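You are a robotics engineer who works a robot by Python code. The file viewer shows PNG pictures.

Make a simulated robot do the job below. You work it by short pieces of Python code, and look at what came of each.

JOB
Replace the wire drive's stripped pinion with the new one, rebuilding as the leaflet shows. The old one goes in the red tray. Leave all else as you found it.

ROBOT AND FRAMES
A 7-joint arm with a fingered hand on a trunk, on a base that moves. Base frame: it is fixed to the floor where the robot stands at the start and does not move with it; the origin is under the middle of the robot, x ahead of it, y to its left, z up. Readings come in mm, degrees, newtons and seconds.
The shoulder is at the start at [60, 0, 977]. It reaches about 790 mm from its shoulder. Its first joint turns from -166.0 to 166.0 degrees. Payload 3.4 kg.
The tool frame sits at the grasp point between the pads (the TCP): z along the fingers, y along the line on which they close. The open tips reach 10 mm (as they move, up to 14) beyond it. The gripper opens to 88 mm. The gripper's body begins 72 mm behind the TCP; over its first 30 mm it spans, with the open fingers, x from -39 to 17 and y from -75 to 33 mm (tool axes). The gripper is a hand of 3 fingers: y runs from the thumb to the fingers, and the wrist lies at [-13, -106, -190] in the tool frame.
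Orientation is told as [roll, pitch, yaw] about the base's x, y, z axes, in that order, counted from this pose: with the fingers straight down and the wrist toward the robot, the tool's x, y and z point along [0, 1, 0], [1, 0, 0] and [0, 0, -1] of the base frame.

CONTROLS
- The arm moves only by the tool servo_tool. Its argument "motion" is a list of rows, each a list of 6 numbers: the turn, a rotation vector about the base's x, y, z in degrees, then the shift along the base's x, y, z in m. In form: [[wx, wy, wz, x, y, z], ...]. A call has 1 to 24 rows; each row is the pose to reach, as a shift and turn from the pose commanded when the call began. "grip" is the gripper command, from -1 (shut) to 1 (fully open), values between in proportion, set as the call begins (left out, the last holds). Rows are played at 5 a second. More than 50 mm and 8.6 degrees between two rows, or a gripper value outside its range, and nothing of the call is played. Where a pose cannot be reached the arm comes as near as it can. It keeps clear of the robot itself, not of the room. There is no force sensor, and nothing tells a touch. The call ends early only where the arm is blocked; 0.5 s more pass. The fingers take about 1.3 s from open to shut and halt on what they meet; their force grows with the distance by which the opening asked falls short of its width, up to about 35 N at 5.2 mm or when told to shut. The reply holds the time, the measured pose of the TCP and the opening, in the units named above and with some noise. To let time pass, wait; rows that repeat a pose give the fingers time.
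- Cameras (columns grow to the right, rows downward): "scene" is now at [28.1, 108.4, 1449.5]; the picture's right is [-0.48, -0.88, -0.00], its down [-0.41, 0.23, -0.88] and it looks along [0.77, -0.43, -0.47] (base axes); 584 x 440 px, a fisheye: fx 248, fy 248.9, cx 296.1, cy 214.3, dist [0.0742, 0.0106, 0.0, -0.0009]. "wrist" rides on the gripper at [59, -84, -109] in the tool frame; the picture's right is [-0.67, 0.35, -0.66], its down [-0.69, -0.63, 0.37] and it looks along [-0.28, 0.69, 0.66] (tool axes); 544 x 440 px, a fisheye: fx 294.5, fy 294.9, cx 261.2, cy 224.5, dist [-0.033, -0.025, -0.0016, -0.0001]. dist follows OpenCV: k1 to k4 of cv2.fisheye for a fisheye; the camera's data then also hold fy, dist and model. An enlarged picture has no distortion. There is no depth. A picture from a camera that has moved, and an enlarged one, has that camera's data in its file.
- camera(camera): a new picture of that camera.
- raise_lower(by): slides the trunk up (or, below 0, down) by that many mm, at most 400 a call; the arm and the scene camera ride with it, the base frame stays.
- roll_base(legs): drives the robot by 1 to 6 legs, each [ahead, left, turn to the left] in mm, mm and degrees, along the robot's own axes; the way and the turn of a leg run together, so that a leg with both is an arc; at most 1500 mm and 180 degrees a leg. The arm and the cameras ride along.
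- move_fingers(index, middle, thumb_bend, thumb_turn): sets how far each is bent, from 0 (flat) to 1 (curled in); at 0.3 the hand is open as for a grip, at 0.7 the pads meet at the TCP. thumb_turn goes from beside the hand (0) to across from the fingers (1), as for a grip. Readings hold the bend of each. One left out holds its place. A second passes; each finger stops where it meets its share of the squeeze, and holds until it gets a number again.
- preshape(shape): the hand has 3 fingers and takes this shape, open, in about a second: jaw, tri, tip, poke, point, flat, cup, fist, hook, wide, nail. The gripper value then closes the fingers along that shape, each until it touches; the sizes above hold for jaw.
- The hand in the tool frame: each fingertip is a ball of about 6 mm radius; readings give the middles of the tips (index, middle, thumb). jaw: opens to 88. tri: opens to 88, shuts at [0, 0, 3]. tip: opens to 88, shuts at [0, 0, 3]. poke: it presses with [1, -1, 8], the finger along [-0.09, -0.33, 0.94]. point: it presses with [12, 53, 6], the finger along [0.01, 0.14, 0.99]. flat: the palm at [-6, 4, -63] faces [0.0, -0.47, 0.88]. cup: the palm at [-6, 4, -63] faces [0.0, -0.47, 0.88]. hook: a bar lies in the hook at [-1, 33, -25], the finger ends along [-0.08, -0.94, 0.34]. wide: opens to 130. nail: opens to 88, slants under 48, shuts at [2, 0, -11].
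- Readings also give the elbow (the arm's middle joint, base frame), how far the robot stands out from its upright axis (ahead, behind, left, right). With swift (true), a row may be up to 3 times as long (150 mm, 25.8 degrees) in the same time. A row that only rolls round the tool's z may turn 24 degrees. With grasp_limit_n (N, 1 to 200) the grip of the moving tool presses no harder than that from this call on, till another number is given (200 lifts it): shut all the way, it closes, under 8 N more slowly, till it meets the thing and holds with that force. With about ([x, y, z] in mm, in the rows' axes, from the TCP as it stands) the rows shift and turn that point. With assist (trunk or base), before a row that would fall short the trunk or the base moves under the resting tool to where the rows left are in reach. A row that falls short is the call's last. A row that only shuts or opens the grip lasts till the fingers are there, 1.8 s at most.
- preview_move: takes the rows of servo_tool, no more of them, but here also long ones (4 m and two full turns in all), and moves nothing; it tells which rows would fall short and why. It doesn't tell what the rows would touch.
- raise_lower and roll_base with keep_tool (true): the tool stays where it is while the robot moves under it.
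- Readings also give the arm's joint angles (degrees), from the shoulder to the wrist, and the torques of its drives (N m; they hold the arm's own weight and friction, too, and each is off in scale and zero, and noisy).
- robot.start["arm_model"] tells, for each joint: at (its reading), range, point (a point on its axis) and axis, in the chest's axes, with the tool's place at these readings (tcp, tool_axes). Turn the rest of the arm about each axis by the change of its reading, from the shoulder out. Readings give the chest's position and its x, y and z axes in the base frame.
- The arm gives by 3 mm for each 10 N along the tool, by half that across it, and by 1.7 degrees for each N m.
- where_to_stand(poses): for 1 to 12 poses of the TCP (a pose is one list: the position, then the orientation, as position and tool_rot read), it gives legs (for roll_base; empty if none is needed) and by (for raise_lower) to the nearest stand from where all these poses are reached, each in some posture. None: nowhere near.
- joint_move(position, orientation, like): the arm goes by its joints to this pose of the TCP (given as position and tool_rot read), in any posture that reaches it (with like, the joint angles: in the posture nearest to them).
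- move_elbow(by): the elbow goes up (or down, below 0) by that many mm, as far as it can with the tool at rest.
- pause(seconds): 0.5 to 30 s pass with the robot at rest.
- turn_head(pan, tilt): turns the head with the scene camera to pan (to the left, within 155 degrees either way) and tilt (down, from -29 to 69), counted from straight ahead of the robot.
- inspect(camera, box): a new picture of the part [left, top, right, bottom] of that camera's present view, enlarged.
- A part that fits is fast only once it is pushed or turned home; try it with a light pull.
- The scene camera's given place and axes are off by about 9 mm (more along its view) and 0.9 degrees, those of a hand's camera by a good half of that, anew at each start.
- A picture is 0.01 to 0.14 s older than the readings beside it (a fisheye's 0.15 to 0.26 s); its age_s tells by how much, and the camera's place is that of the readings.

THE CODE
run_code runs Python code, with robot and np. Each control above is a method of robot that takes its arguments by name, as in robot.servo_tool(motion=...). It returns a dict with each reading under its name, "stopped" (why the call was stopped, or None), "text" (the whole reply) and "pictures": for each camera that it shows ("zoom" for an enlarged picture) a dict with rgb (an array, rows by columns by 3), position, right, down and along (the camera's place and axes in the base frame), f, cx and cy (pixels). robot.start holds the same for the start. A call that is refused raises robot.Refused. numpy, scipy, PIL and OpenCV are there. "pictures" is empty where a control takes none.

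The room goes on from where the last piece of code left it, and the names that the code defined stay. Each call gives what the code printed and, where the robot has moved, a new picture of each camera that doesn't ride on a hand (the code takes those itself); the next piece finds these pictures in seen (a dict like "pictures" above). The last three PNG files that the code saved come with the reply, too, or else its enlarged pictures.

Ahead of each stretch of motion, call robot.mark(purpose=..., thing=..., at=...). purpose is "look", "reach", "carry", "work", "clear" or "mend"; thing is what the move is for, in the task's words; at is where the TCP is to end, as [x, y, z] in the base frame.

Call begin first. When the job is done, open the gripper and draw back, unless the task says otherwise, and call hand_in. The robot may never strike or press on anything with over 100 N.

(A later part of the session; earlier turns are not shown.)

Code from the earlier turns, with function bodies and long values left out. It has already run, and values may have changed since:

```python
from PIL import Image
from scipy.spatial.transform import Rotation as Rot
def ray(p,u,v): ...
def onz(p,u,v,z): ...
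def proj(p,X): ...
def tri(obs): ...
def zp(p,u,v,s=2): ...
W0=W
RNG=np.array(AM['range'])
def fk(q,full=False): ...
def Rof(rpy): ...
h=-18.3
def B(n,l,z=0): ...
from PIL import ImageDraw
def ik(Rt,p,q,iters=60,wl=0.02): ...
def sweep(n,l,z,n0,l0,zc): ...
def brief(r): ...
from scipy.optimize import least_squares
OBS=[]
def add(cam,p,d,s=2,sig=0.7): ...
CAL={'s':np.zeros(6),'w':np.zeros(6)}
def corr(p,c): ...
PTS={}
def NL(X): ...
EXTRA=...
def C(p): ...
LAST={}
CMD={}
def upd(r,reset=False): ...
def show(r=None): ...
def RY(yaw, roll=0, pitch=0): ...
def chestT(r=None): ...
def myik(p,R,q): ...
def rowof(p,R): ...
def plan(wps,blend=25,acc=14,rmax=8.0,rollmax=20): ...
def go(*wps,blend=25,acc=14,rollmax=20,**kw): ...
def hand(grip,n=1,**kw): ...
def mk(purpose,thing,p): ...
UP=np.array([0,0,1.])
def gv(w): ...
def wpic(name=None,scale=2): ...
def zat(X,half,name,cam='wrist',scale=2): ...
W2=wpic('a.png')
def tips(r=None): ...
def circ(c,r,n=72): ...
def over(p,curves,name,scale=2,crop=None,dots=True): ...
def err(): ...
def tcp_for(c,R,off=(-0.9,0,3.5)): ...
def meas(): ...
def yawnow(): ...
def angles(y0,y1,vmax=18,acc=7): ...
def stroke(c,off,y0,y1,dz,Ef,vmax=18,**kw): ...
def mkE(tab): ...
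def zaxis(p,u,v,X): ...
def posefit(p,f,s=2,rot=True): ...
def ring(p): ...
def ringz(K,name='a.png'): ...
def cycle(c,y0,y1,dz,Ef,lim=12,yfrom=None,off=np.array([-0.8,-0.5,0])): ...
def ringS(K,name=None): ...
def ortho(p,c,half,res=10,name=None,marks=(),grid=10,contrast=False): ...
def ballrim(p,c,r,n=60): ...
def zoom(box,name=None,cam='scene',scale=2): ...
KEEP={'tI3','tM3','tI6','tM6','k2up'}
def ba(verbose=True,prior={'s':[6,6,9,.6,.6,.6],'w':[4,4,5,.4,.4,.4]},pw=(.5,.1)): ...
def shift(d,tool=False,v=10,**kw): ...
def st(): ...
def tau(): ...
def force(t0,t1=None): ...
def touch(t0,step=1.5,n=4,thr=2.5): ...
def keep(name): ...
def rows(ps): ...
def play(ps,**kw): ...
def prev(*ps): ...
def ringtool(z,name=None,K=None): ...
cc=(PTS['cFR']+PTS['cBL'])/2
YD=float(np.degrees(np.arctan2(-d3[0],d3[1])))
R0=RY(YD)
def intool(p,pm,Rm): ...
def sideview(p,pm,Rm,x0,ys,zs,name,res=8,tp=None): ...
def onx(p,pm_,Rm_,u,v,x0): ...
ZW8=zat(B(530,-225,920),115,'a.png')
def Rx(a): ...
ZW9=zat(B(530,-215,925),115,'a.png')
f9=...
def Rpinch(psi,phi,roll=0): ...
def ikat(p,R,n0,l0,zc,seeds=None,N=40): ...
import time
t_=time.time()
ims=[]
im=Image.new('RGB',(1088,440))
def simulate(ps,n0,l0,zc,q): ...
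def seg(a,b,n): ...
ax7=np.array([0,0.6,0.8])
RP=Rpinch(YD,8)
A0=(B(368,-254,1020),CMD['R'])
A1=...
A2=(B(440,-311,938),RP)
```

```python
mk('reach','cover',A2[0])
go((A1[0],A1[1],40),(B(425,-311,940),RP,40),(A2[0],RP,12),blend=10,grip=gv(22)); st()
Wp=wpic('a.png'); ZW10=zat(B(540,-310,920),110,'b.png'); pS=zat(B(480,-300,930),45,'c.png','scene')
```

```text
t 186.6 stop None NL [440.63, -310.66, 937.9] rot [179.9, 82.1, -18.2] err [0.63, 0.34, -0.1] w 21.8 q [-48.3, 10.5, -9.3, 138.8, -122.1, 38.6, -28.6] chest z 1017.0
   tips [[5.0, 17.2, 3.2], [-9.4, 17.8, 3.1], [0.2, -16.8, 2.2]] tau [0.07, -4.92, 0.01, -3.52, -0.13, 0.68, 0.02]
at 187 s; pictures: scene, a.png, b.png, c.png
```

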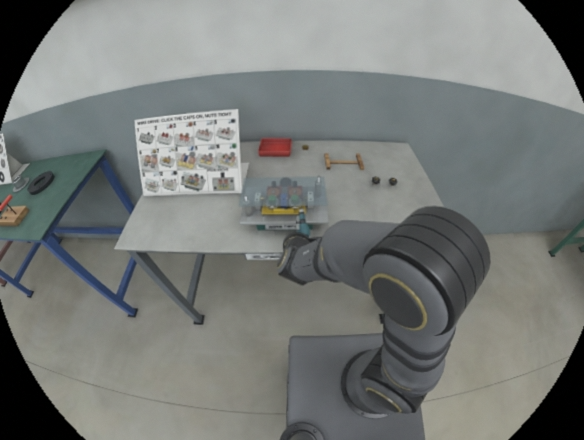

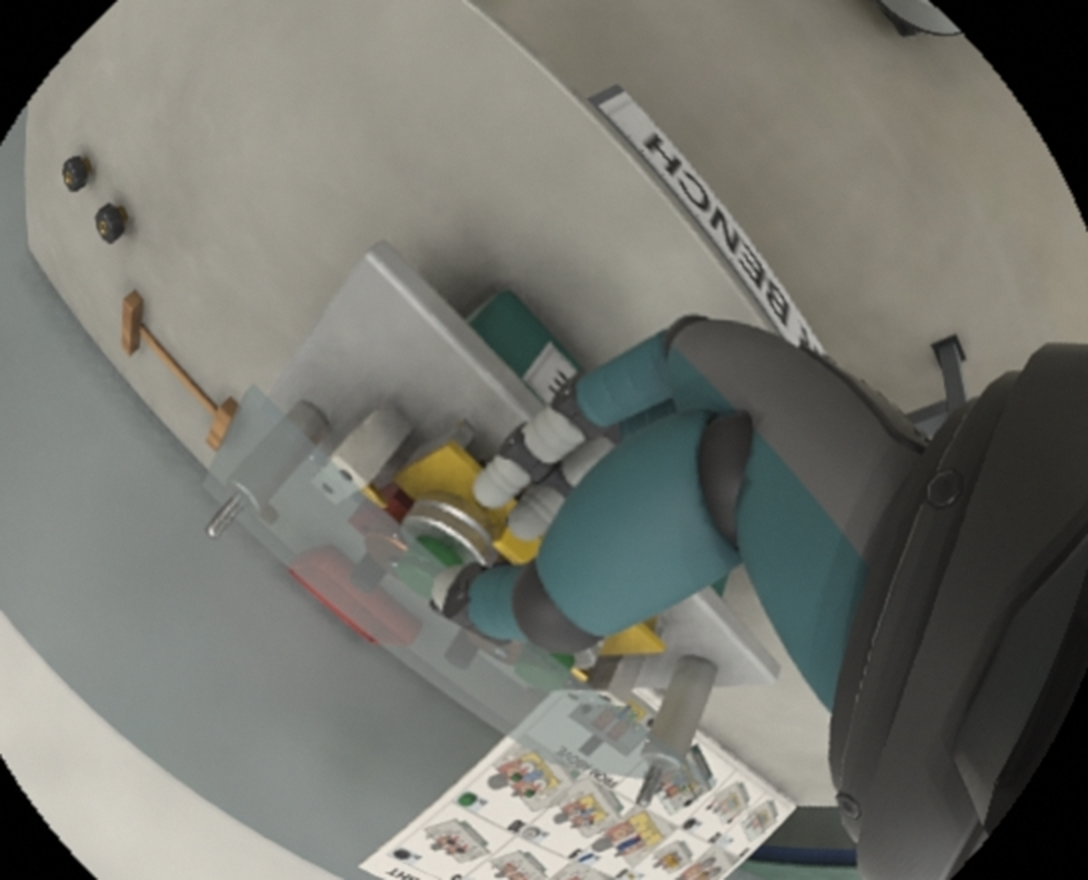

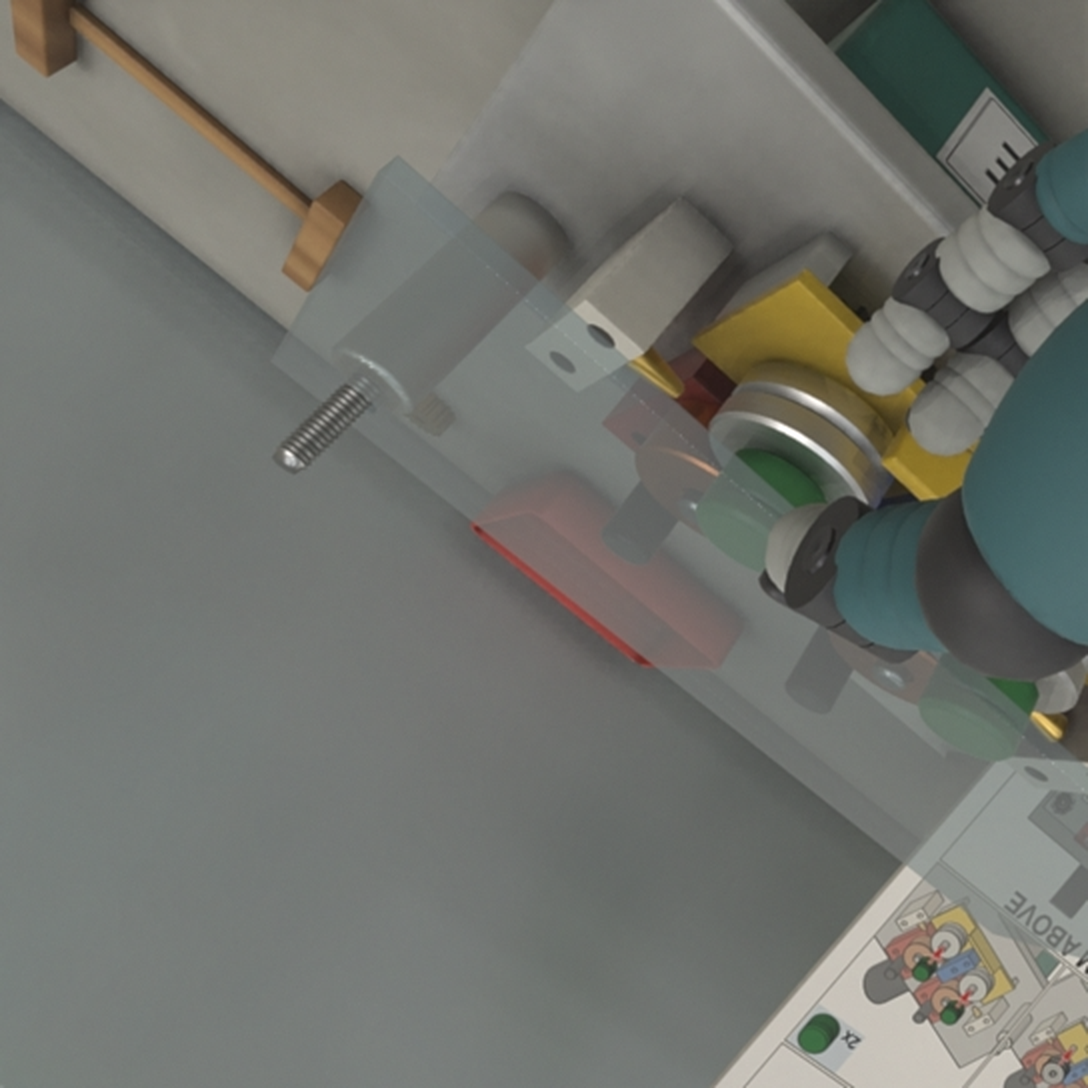

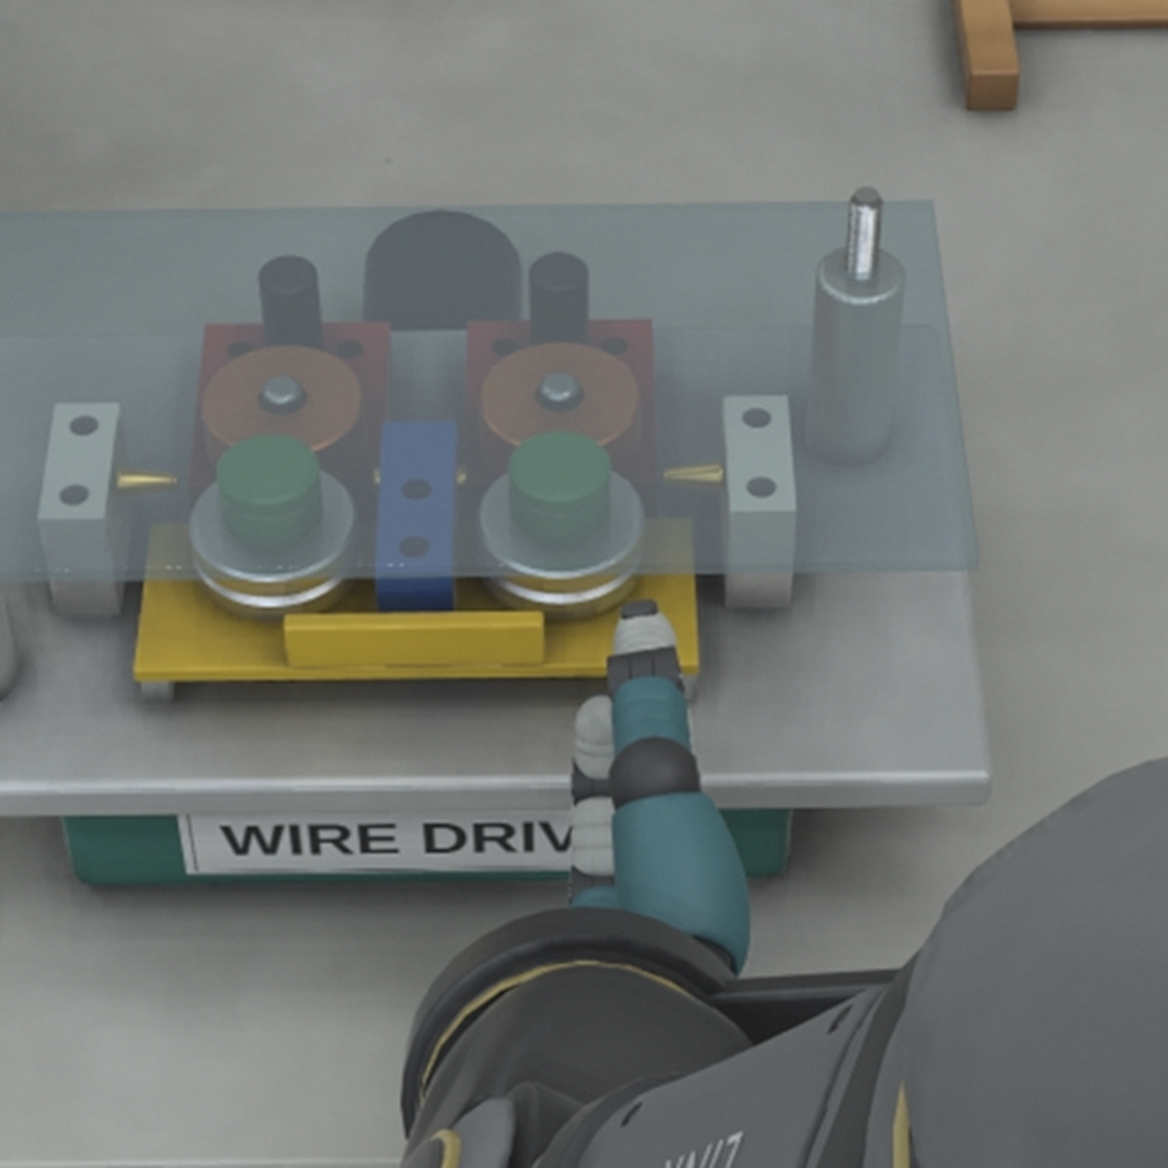

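```python
PTS['s1']=PTS['k1'].copy(); PTS['s1'][2]=959.9; PTS['s2']=PTS['k2'].copy(); PTS['s2'][2]=959.9
f10=dict(wR1=(600,336),wR2=(562,362),yFR=(806,272),s2=(291,459),pR=(688,508),wL1=(1037,773),pL=(892,677),wRf=(584,300))
dx=posefit(ZW10,f10)
add('w',ZW10,f10,sig=1.2)
add('s',pS,dict(s2=(867,194),wR1=(761,487),wR2=(757,418),wL1=(74,495),wL2=(84,426),pL=(282,389),pR=(559,386),b1=(414,547),b2=(416,489),yFL=(135,670),yFR=(699,665),sp=(388,160),pFR=(989,774),wRf=(796,510),rBR=(653,320),r1=(968,75),r2=(1017,74)))
add('w',ZW8,dict(s1=(143,110)),sig=1.5); add('w',ZW9,dict(s1=(82,124)),sig=1.5); add('w',ZW9,f9,sig=1)
KEEP|={'s1','s2'}
EXTRA.append(lambda P:np.r_[(P['s1']-P['k1'])[:2],(P['s2']-P['k2'])[:2],P['s1'][2]-P['s2'][2]]/0.15)
sd=ba()
for n in ('k1','k2','s1','s2','capL','capR','pL','pR','wR1','cFL','cFR','cBL','cBR','b1','b2','yFL','yFR','sp','pFL','pin'): print(n,NL(PTS[n]),sd[n])
```

```text
true-reading [-9.06, -3.82, 8.79] [-0.96, 1.76, 1.41] res [1.7, -0.5, 0.4, -1.0, -5.6, 6.0, -0.1, -2.9, -1.9, 0.7, 14.9, -1.2, -13.2, -2.2, 3.9, -0.0]
cal [-6.65, 11.98, 4.78, -0.2, -0.9, -0.15] [6.09, 4.19, -4.82, 0.04, -0.41, -0.22] sd [1.03, 1.13, 1.22, 0.09, 0.09, 0.08, 0.47, 0.38, 0.58, 0.08, 0.09, 0.09]
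rms 2.076190537845992 big [('capL', 2, [2.8, -1.1]), ('yFR', 13, [-4.2, 2.4]), ('s2', 13, [-3.1, 0.7]), ('pR', 13, [3.0, 1.1]), ('wL1', 13, [29.9, 1.4]), ('pL', 13, [-2.5, -1.0])]
  pose 0 s [-0.02, -0.21, -0.01, 0.02, -0.02, 0.02]
  pose 1 s [0.09, 0.07, -0.07, 0.01, 0.04, -0.0]
  pose 2 w [0.29, -0.21, -0.06, 0.08, 0.09, 0.03]
  pose 3 s [0.01, 0.11, 0.05, -0.02, 0.01, -0.02]
  pose 4 w [0.2, 0.88, -0.1, -0.07, -0.01, -0.07]
  pose 5 w [-0.55, 0.65, 0.23, -0.04, -0.06, 0.09]
  pose 6 s [-0.01, -0.01, -0.02, -0.01, -0.01, -0.0]
  pose 7 w [0.01, -0.58, -0.04, 0.06, -0.0, 0.01]
  pose 8 w [0.27, -0.3, 0.36, 0.0, -0.03, -0.05]
  pose 9 w [1.33, 0.19, -0.07, 0.04, 0.05, -0.06]
  pose 10 s [-0.03, -0.0, -0.0, -0.0, -0.01, 0.0]
  pose 11 w [-0.33, -0.25, 0.07, -0.01, 0.0, 0.05]
  pose 12 w [-0.09, -0.18, 0.12, 0.02, -0.01, 0.0]
  pose 13 w [-0.14, 0.14, -0.59, -0.05, -0.02, -0.01]
  pose 14 s [-0.08, 0.06, 0.06, -0.01, -0.02, 0.0]
  pose 15 w [-0.5, -0.06, -0.02, -0.03, -0.03, -0.01]
k1 [ 498.2 -149.9  961.2] [0.4 0.4 0.5]
k2 [ 580.9 -365.5  961. ] [0.3 0.3 0.5]
s1 [ 498.3 -149.9  959. ] [0.4 0.4 0.6]
s2 [ 580.9 -365.5  959. ] [0.3 0.3 0.6]
capL [ 518.9 -224.   928.8] [0.4 0.4 0.5]
capR [ 519.5 -291.9  928.9] [0.3 0.3 0.5]
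pL [ 559.7 -223.4  916.4] [0.4 0.3 0.5]
pR [ 560.5 -291.5  916.5] [0.3 0.3 0.5]
wR1 [ 528.3 -339.9  913.1] [0.3 0.3 0.5]
cFL [ 476.1 -130.6  938.8] [0.5 0.4 0.5]
cFR [ 478.8 -386.2  938.7] [0.4 0.4 0.6]
cBL [ 599.7 -128.8  938.9] [0.6 0.5 0.6]
cBR [ 603.2 -385.1  939.3] [1.9 1.4 3.4]
b1 [ 504.9 -258.   917.2] [0.3 0.3 0.5]
b2 [ 524.  -257.8  917.2] [0.3 0.3 0.5]
yFL [ 484.2 -192.5  897. ] [0.4 0.3 0.6]
yFR [ 485.9 -324.3  896.6] [0.3 0.3 0.5]
sp [ 769.7 -235.4  818.7] [1.  0.6 1. ]
pFL [ 465.6 -124.7  877.5] [0.6 0.4 0.7]
pin [ 949.9 -334.9  830.1] [1.9 1.1 1.5]
at 187 s; pictures: none, as the robot has not moved
```

```python
OBS[:]=[(('wL2',)+o[1:] if (o[0]=='wL1' and o[2] is ZW10) else o) for o in OBS]
f10['wL2']=f10.pop('wL1')
sd=ba(verbose=False); print(CAL); dx=posefit(ZW10,f10)
for n in ('s1','s2','cFL','cFR','capR','b1','sp'): print(n,NL(PTS[n]))
zc=PTS['cFL'][2]-2
Tp=B(489.5,-311,zc-0.4)
E=err()+dx[:3]; print(NL(E))
go((Tp-E,RP,14)); st(); print('tips NL',[NL(t) for t in tips()]); t0=tau()
pm,Rm=meas(); pz=zat(pm,70,'a.png'); pS=zat(B(480,-300,930),45,'c.png','scene')
```

```text
{'s': array([-6.2, 11.9,  4.6, -0.2, -0.9, -0.2]), 'w': array([ 6.1,  4.4, -4.6,  0.1, -0.5, -0.2])}
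true-reading [0.12, -0.05, 0.78] [-0.08, 0.16, -0.14] res [1.2, -1.3, 1.0, -1.3, -3.3, 1.8, -2.4, 1.0, 3.8, 1.6, -1.3, -0.1, 1.7, -1.3, -0.2, -0.5]
s1 [ 498.1 -150.   958.8]
s2 [ 580.9 -365.5  958.8]
cFL [ 475.9 -130.6  938.7]
cFR [ 478.8 -386.3  938.6]
capR [ 519.4 -291.9  928.8]
b1 [ 504.8 -258.1  917. ]
sp [ 769.5 -235.2  818.5]
[0.7 0.3 0.7]
t 187.9 stop None NL [489.36, -310.87, 936.5] rot [180.0, 81.9, -18.0] err [0.6, 0.43, 0.9] w 21.8 q [-47.4, 17.4, -14.6, 129.7, -127.0, 32.9, -26.7] chest z 1016.7
   tips [[5.0, 17.2, 3.2], [-9.4, 17.8, 3.1], [0.2, -16.8, 2.2]] tau [0.97, -5.76, -0.75, -4.16, -0.23, 0.51, 0.05]
tips NL [array([ 495. , -315.8,  919.9]), array([ 494.9, -301.4,  919.3]), array([ 489.2, -311.1,  953.4])]
at 188 s; pictures: scene, a.png, c.png
```

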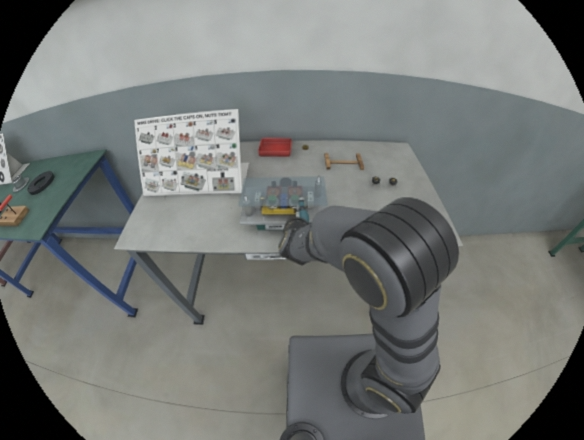

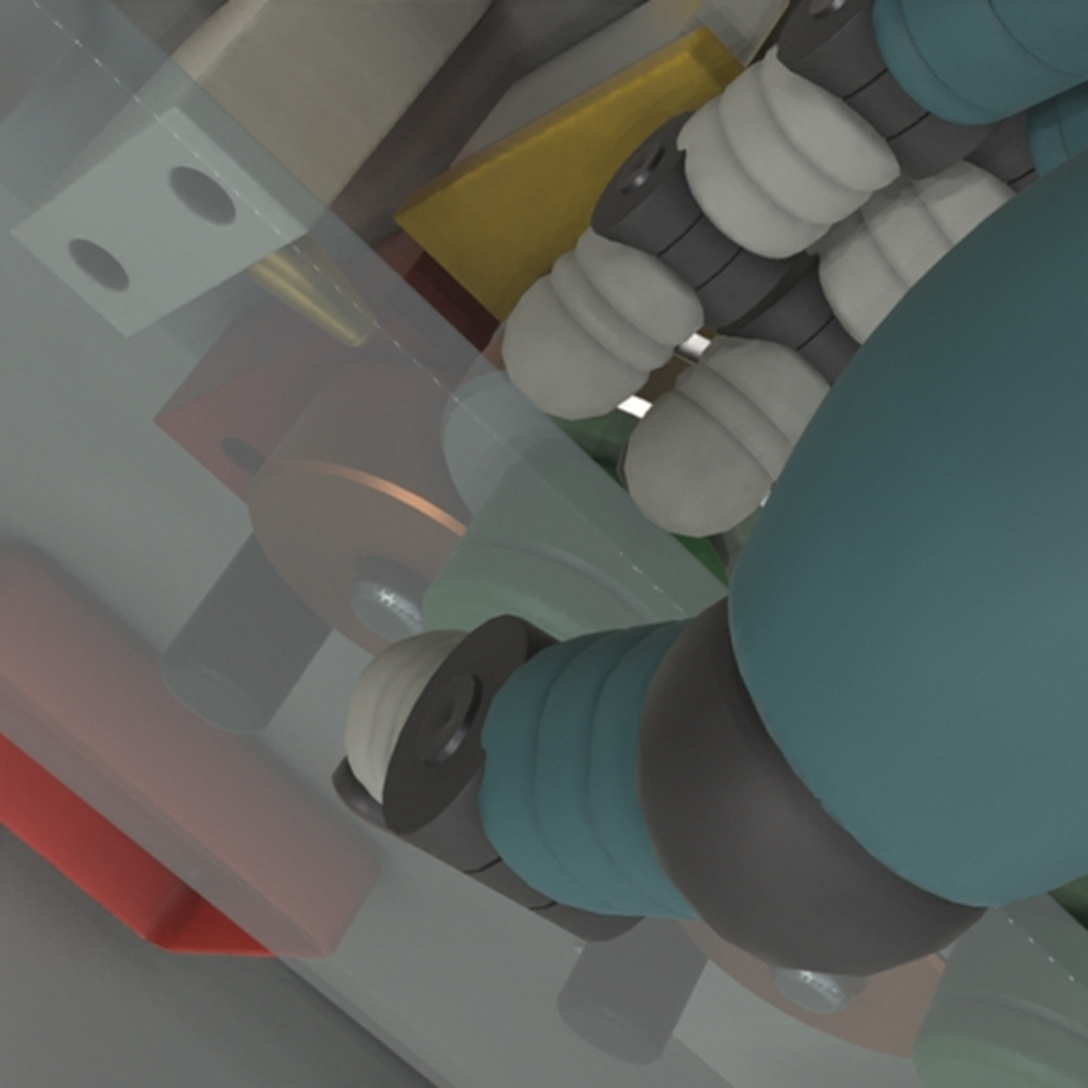

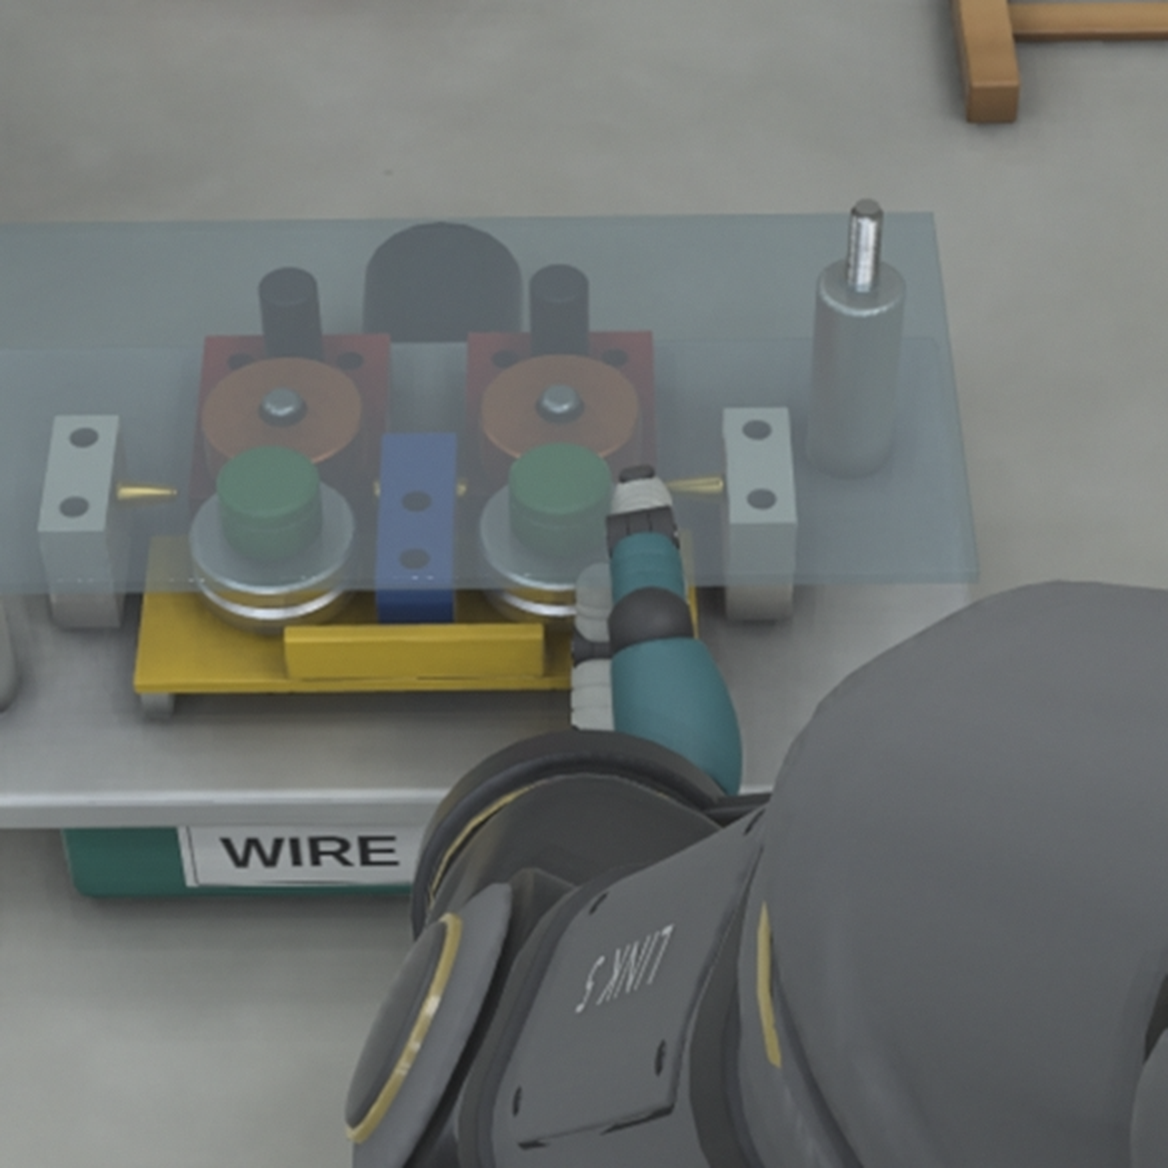

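```python
hand(-1,grasp_limit_n=200); st(); print(force(t0)); print('tips NL',[NL(t) for t in tips()])
G_cov=(meas(),CMD['p'].copy(),CMD['R'].copy(),LAST['fingertips'])
pS0=zat(cc,50,'b.png','scene')
mk('carry','cover',CMD['p']+UP*9)
shift((0,0,9),v=3); st(); print(force(t0))
pS=zat(cc,50,'c.png','scene'); pz=zat(B(540,-330,940),110,'a.png')
```

```text
t 189.6 stop None NL [490.08, -311.47, 935.8] rot [179.5, 82.1, -18.5] err [1.33, -0.17, 0.2] w 0.2 q [-47.4, 17.4, -14.7, 129.7, -127.0, 32.8, -26.8] chest z 1016.7
   tips [[5.2, 3.2, 1.8], [-9.0, 3.8, 3.5], [-0.3, -6.7, 1.5]] tau [0.31, -7.37, -0.62, -4.29, -0.17, 0.79, -0.03]
[ 4.1  0.3 -3.3]
tips NL [array([ 492.3, -316.7,  932.9]), array([ 494. , -302.5,  932.5]), array([ 490.6, -311.2,  942.6])]
t 190.5 stop None NL [489.71, -311.28, 945.6] rot [179.2, 82.2, -18.8] err [0.95, 0.02, 1.0] w 0.0 q [-47.8, 15.6, -15.0, 129.7, -124.8, 31.9, -29.8] chest z 1016.7
   tips [[5.2, 3.2, 1.8], [-9.0, 3.8, 3.5], [-0.3, -6.7, 1.5]] tau [0.12, -7.36, -0.51, -4.47, -0.22, 0.88, -0.01]
[ 4.5  0.2 -3.8]
at 191 s; pictures: scene, b.png, c.png, a.png
```

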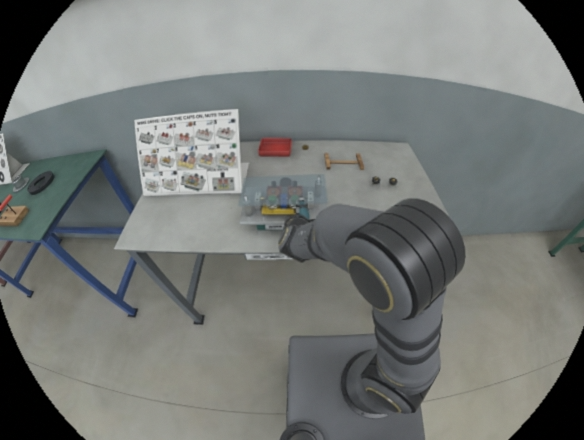

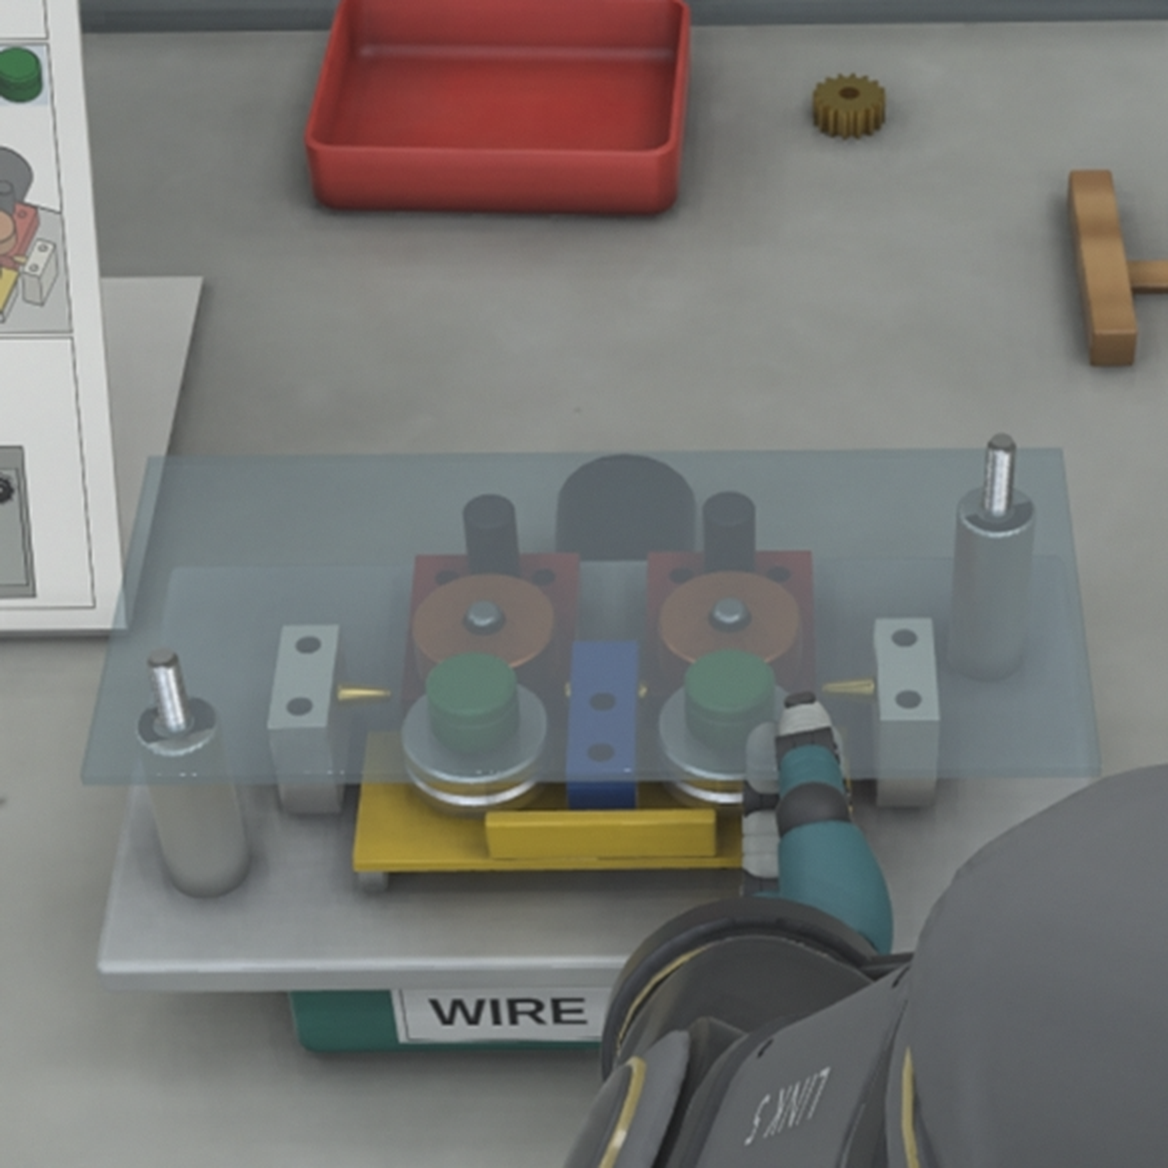

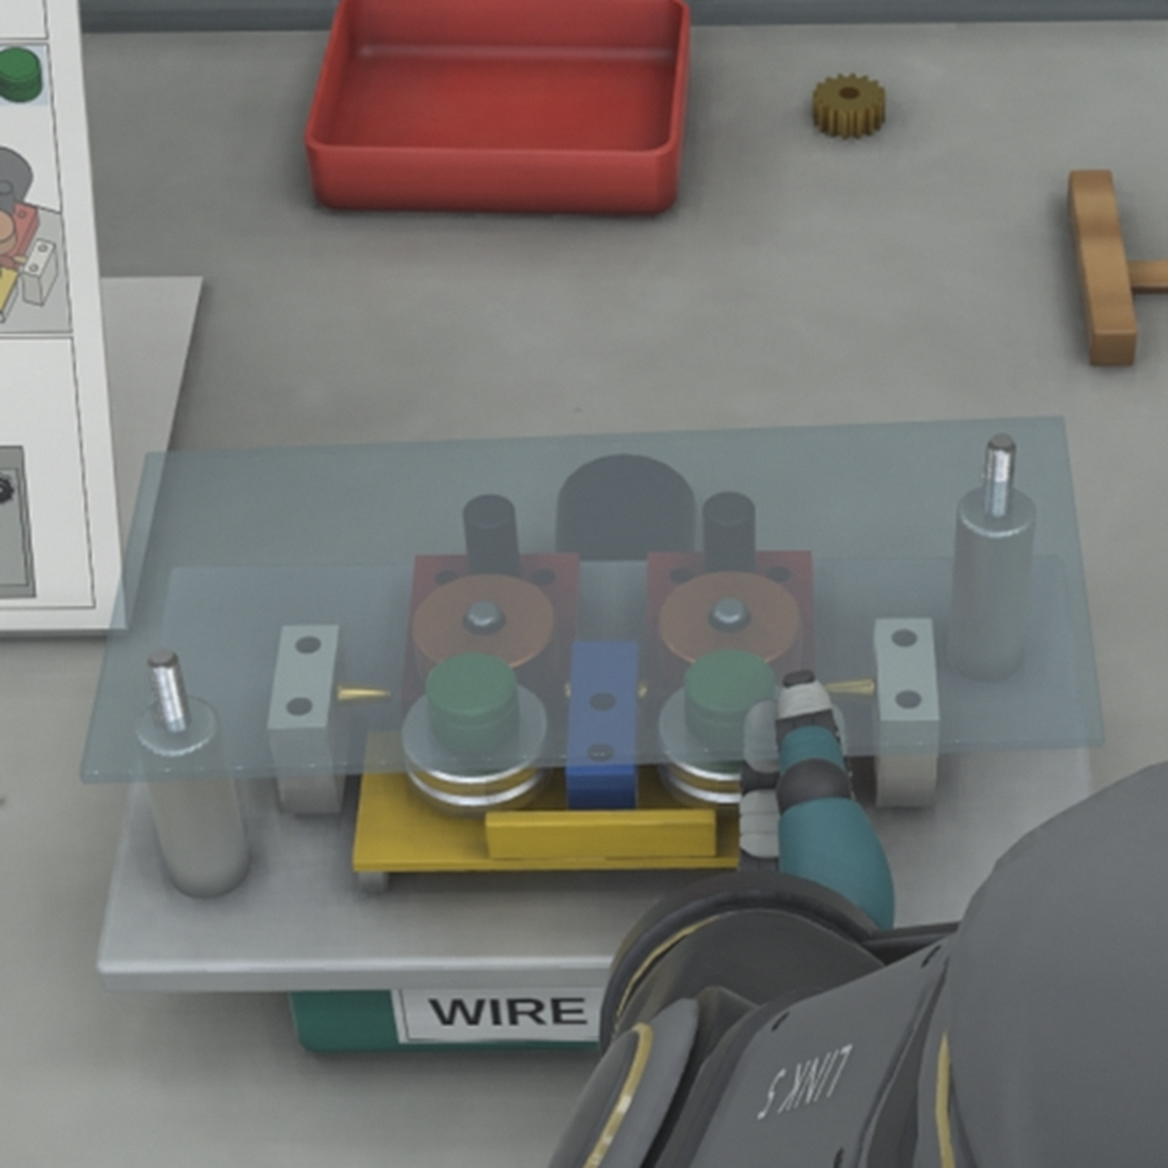

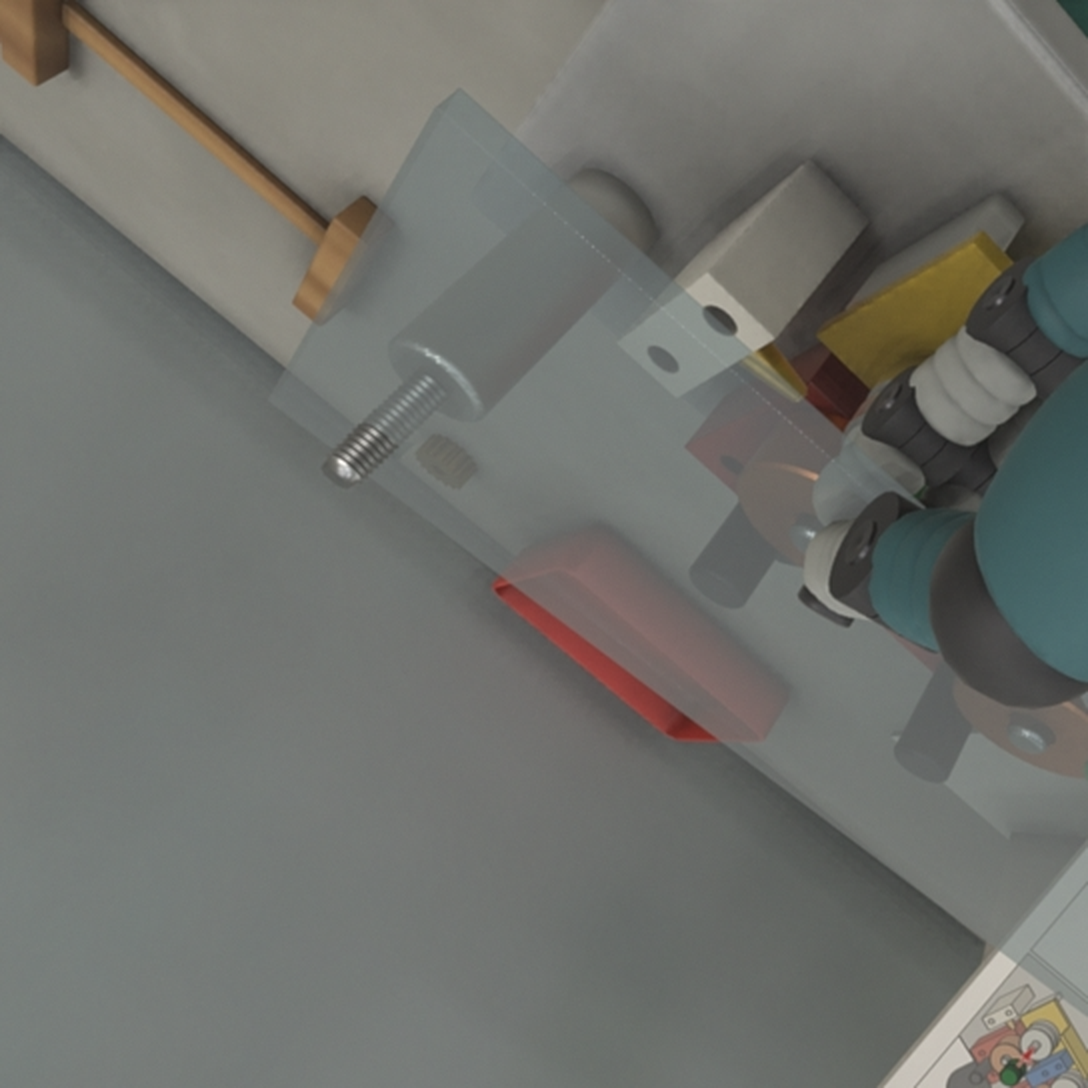

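```python
CC=np.array([PTS[k] for k in ('cFL','cFR','cBL')]); CC=np.vstack([CC,CC[1]+CC[2]-CC[0]]); Cc=CC.mean(0)
def platefit(obs):
    """obs: list of (picture,{corner index:(u,v)})"""
    def X(x,P=None): return Cc+B(*x[:3])+((CC if P is None else P)-Cc)@Rot.from_rotvec(np.radians(B(*x[3:]))).as_matrix().T
    def res(x):
        return np.concatenate([(proj(C(p),X(x)[list(f)])*2+.5-np.array(list(f.values()))).ravel() for p,f in obs]+[x[:3]/100])
    s=least_squares(res,np.zeros(6)); H=np.array([PTS['k1'],PTS['k2']]); H[:,2]=Cc[2]-4
    Hx=X(s.x,H)
    print('shift',s.x[:3],'rot(n,l,z)',np.round(s.x[3:],2).tolist(),'res',np.round(s.fun[:-3],1).tolist())
    print('holes (underside) off stud',[np.round(NL(a-b),1).tolist() for a,b in zip(Hx,H)]); return s.x,Hx
platefit([(pS0,{0:(81,775),1:(1100,767),2:(149,457),3:(1062,449)})])
platefit([(pS,{0:(79,773),1:(1104,737),2:(146,453),3:(1063,417)}),(pz,{1:(438,110),3:(270,402)})])
def turn(rv,d=(0,0,0),v=4,**kw):
    return go((CMD['p']+B(*d),Rot.from_rotvec(np.radians(B(*rv))).as_matrix()@CMD['R'],v),**kw)
turn((3,0,0),(0,0,5),v=2.5); st(); print(force(t0))
pS=zat(cc,50,'c.png','scene'); pz=zat(B(540,-330,940),110,'a.png')
```

```text
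shift [-1.2  0.3  1.1] rot(n,l,z) [-0.26, 0.05, -0.51] res [-0.3, -0.0, 0.3, 0.1, 0.4, 0.0, -0.4, -0.1]
holes (underside) off stud [[-0.2, 0.7, 0.7], [-2.1, -0.0, 1.6]]
shift [-3.2 -0.   9.1] rot(n,l,z) [-2.24, -0.06, -0.28] res [-0.1, -0.0, 2.9, 0.1, 0.3, -0.0, 2.2, 0.3, 0.7, 0.8, 1.0, 1.3]
holes (underside) off stud [[-2.7, -0.1, 4.8], [-3.7, -0.3, 13.4]]
t 191.4 stop None NL [488.76, -311.59, 950.4] rot [-159.3, 82.0, 2.5] err [0.0, -0.3, 0.8] w 0.0 q [-46.9, 14.1, -14.7, 130.0, -126.4, 30.4, -26.9] chest z 1016.7
   tips [[5.0, 2.4, 2.6], [-9.6, 4.5, 3.0], [-0.6, -6.8, 0.7]] tau [-0.19, -7.41, 0.32, -5.01, -0.46, 0.74, 0.1]
[ 3.9 -1.2 -3.7]
at 191 s; pictures: scene, c.png, a.png
```

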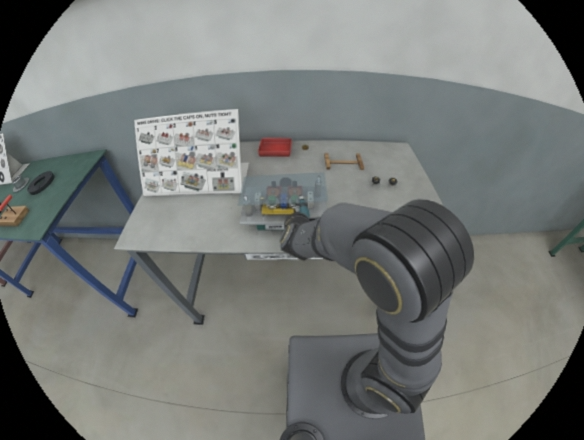

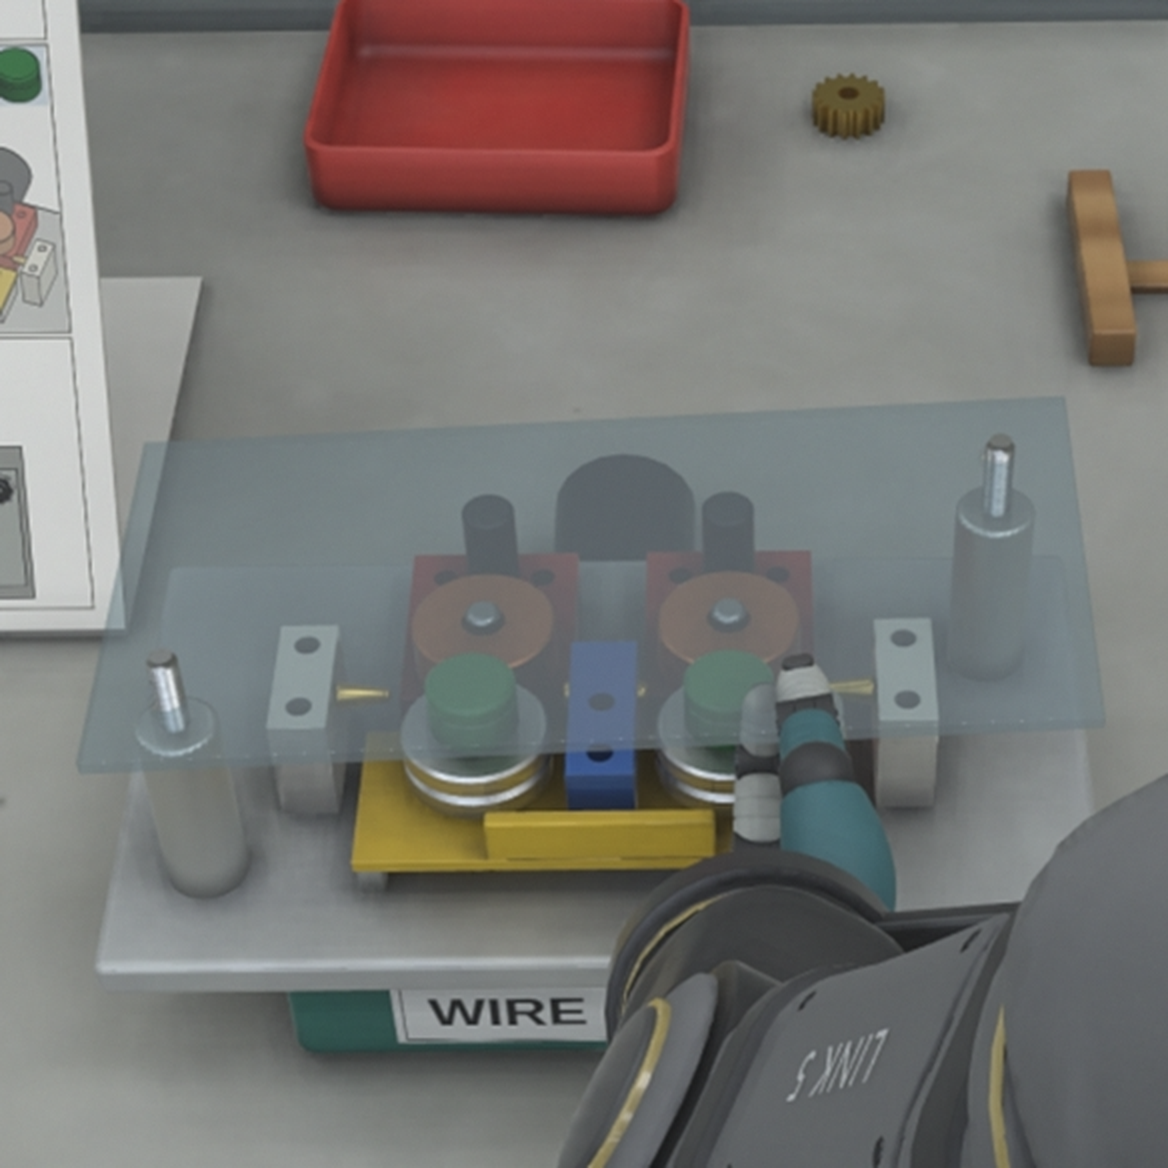

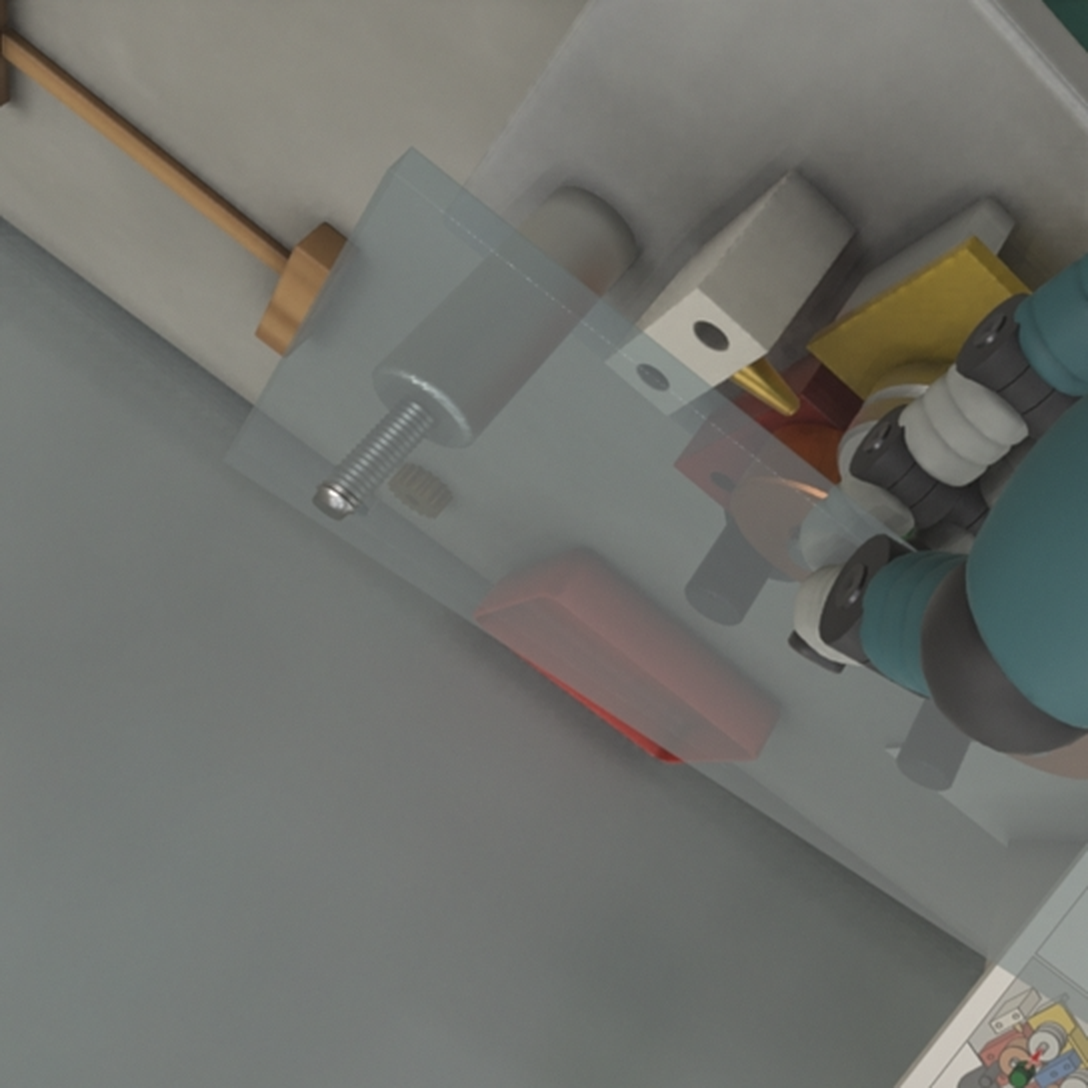

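```python
platefit([(pS,{0:(77,764),1:(1105,718),2:(144,442),3:(1065,397)}),(pz,{1:(389,169),3:(224,460)})])
turn((4,0,0),(0.7,0,3),v=2.5); st(); print(force(t0))
pS=zat(cc,50,'c.png','scene'); pz=zat(B(540,-330,940),110,'a.png')
```

```text
shift [-2.1  0.3 13.5] rot(n,l,z) [-3.23, -0.18, -0.48] res [-1.4, -0.9, 0.5, -1.2, 0.7, 1.2, 0.2, -0.4, 0.4, -0.8, -0.1, 0.6]
holes (underside) off stud [[-1.2, 0.3, 7.3], [-3.0, -0.1, 19.7]]
t 192.3 stop None NL [489.77, -310.84, 953.8] rot [-138.0, 79.7, 23.7] err [0.31, 0.46, 1.2] w 0.0 q [-45.2, 12.9, -14.0, 130.9, -131.5, 29.3, -20.1] chest z 1016.7
   tips [[5.0, 2.4, 2.6], [-9.6, 4.5, 3.0], [-0.6, -6.8, 0.7]] tau [0.86, -7.19, -0.22, -4.39, -0.24, 0.84, 0.11]
[ 4.2  0.5 -3.4]
at 192 s; pictures: scene, c.png, a.png
```

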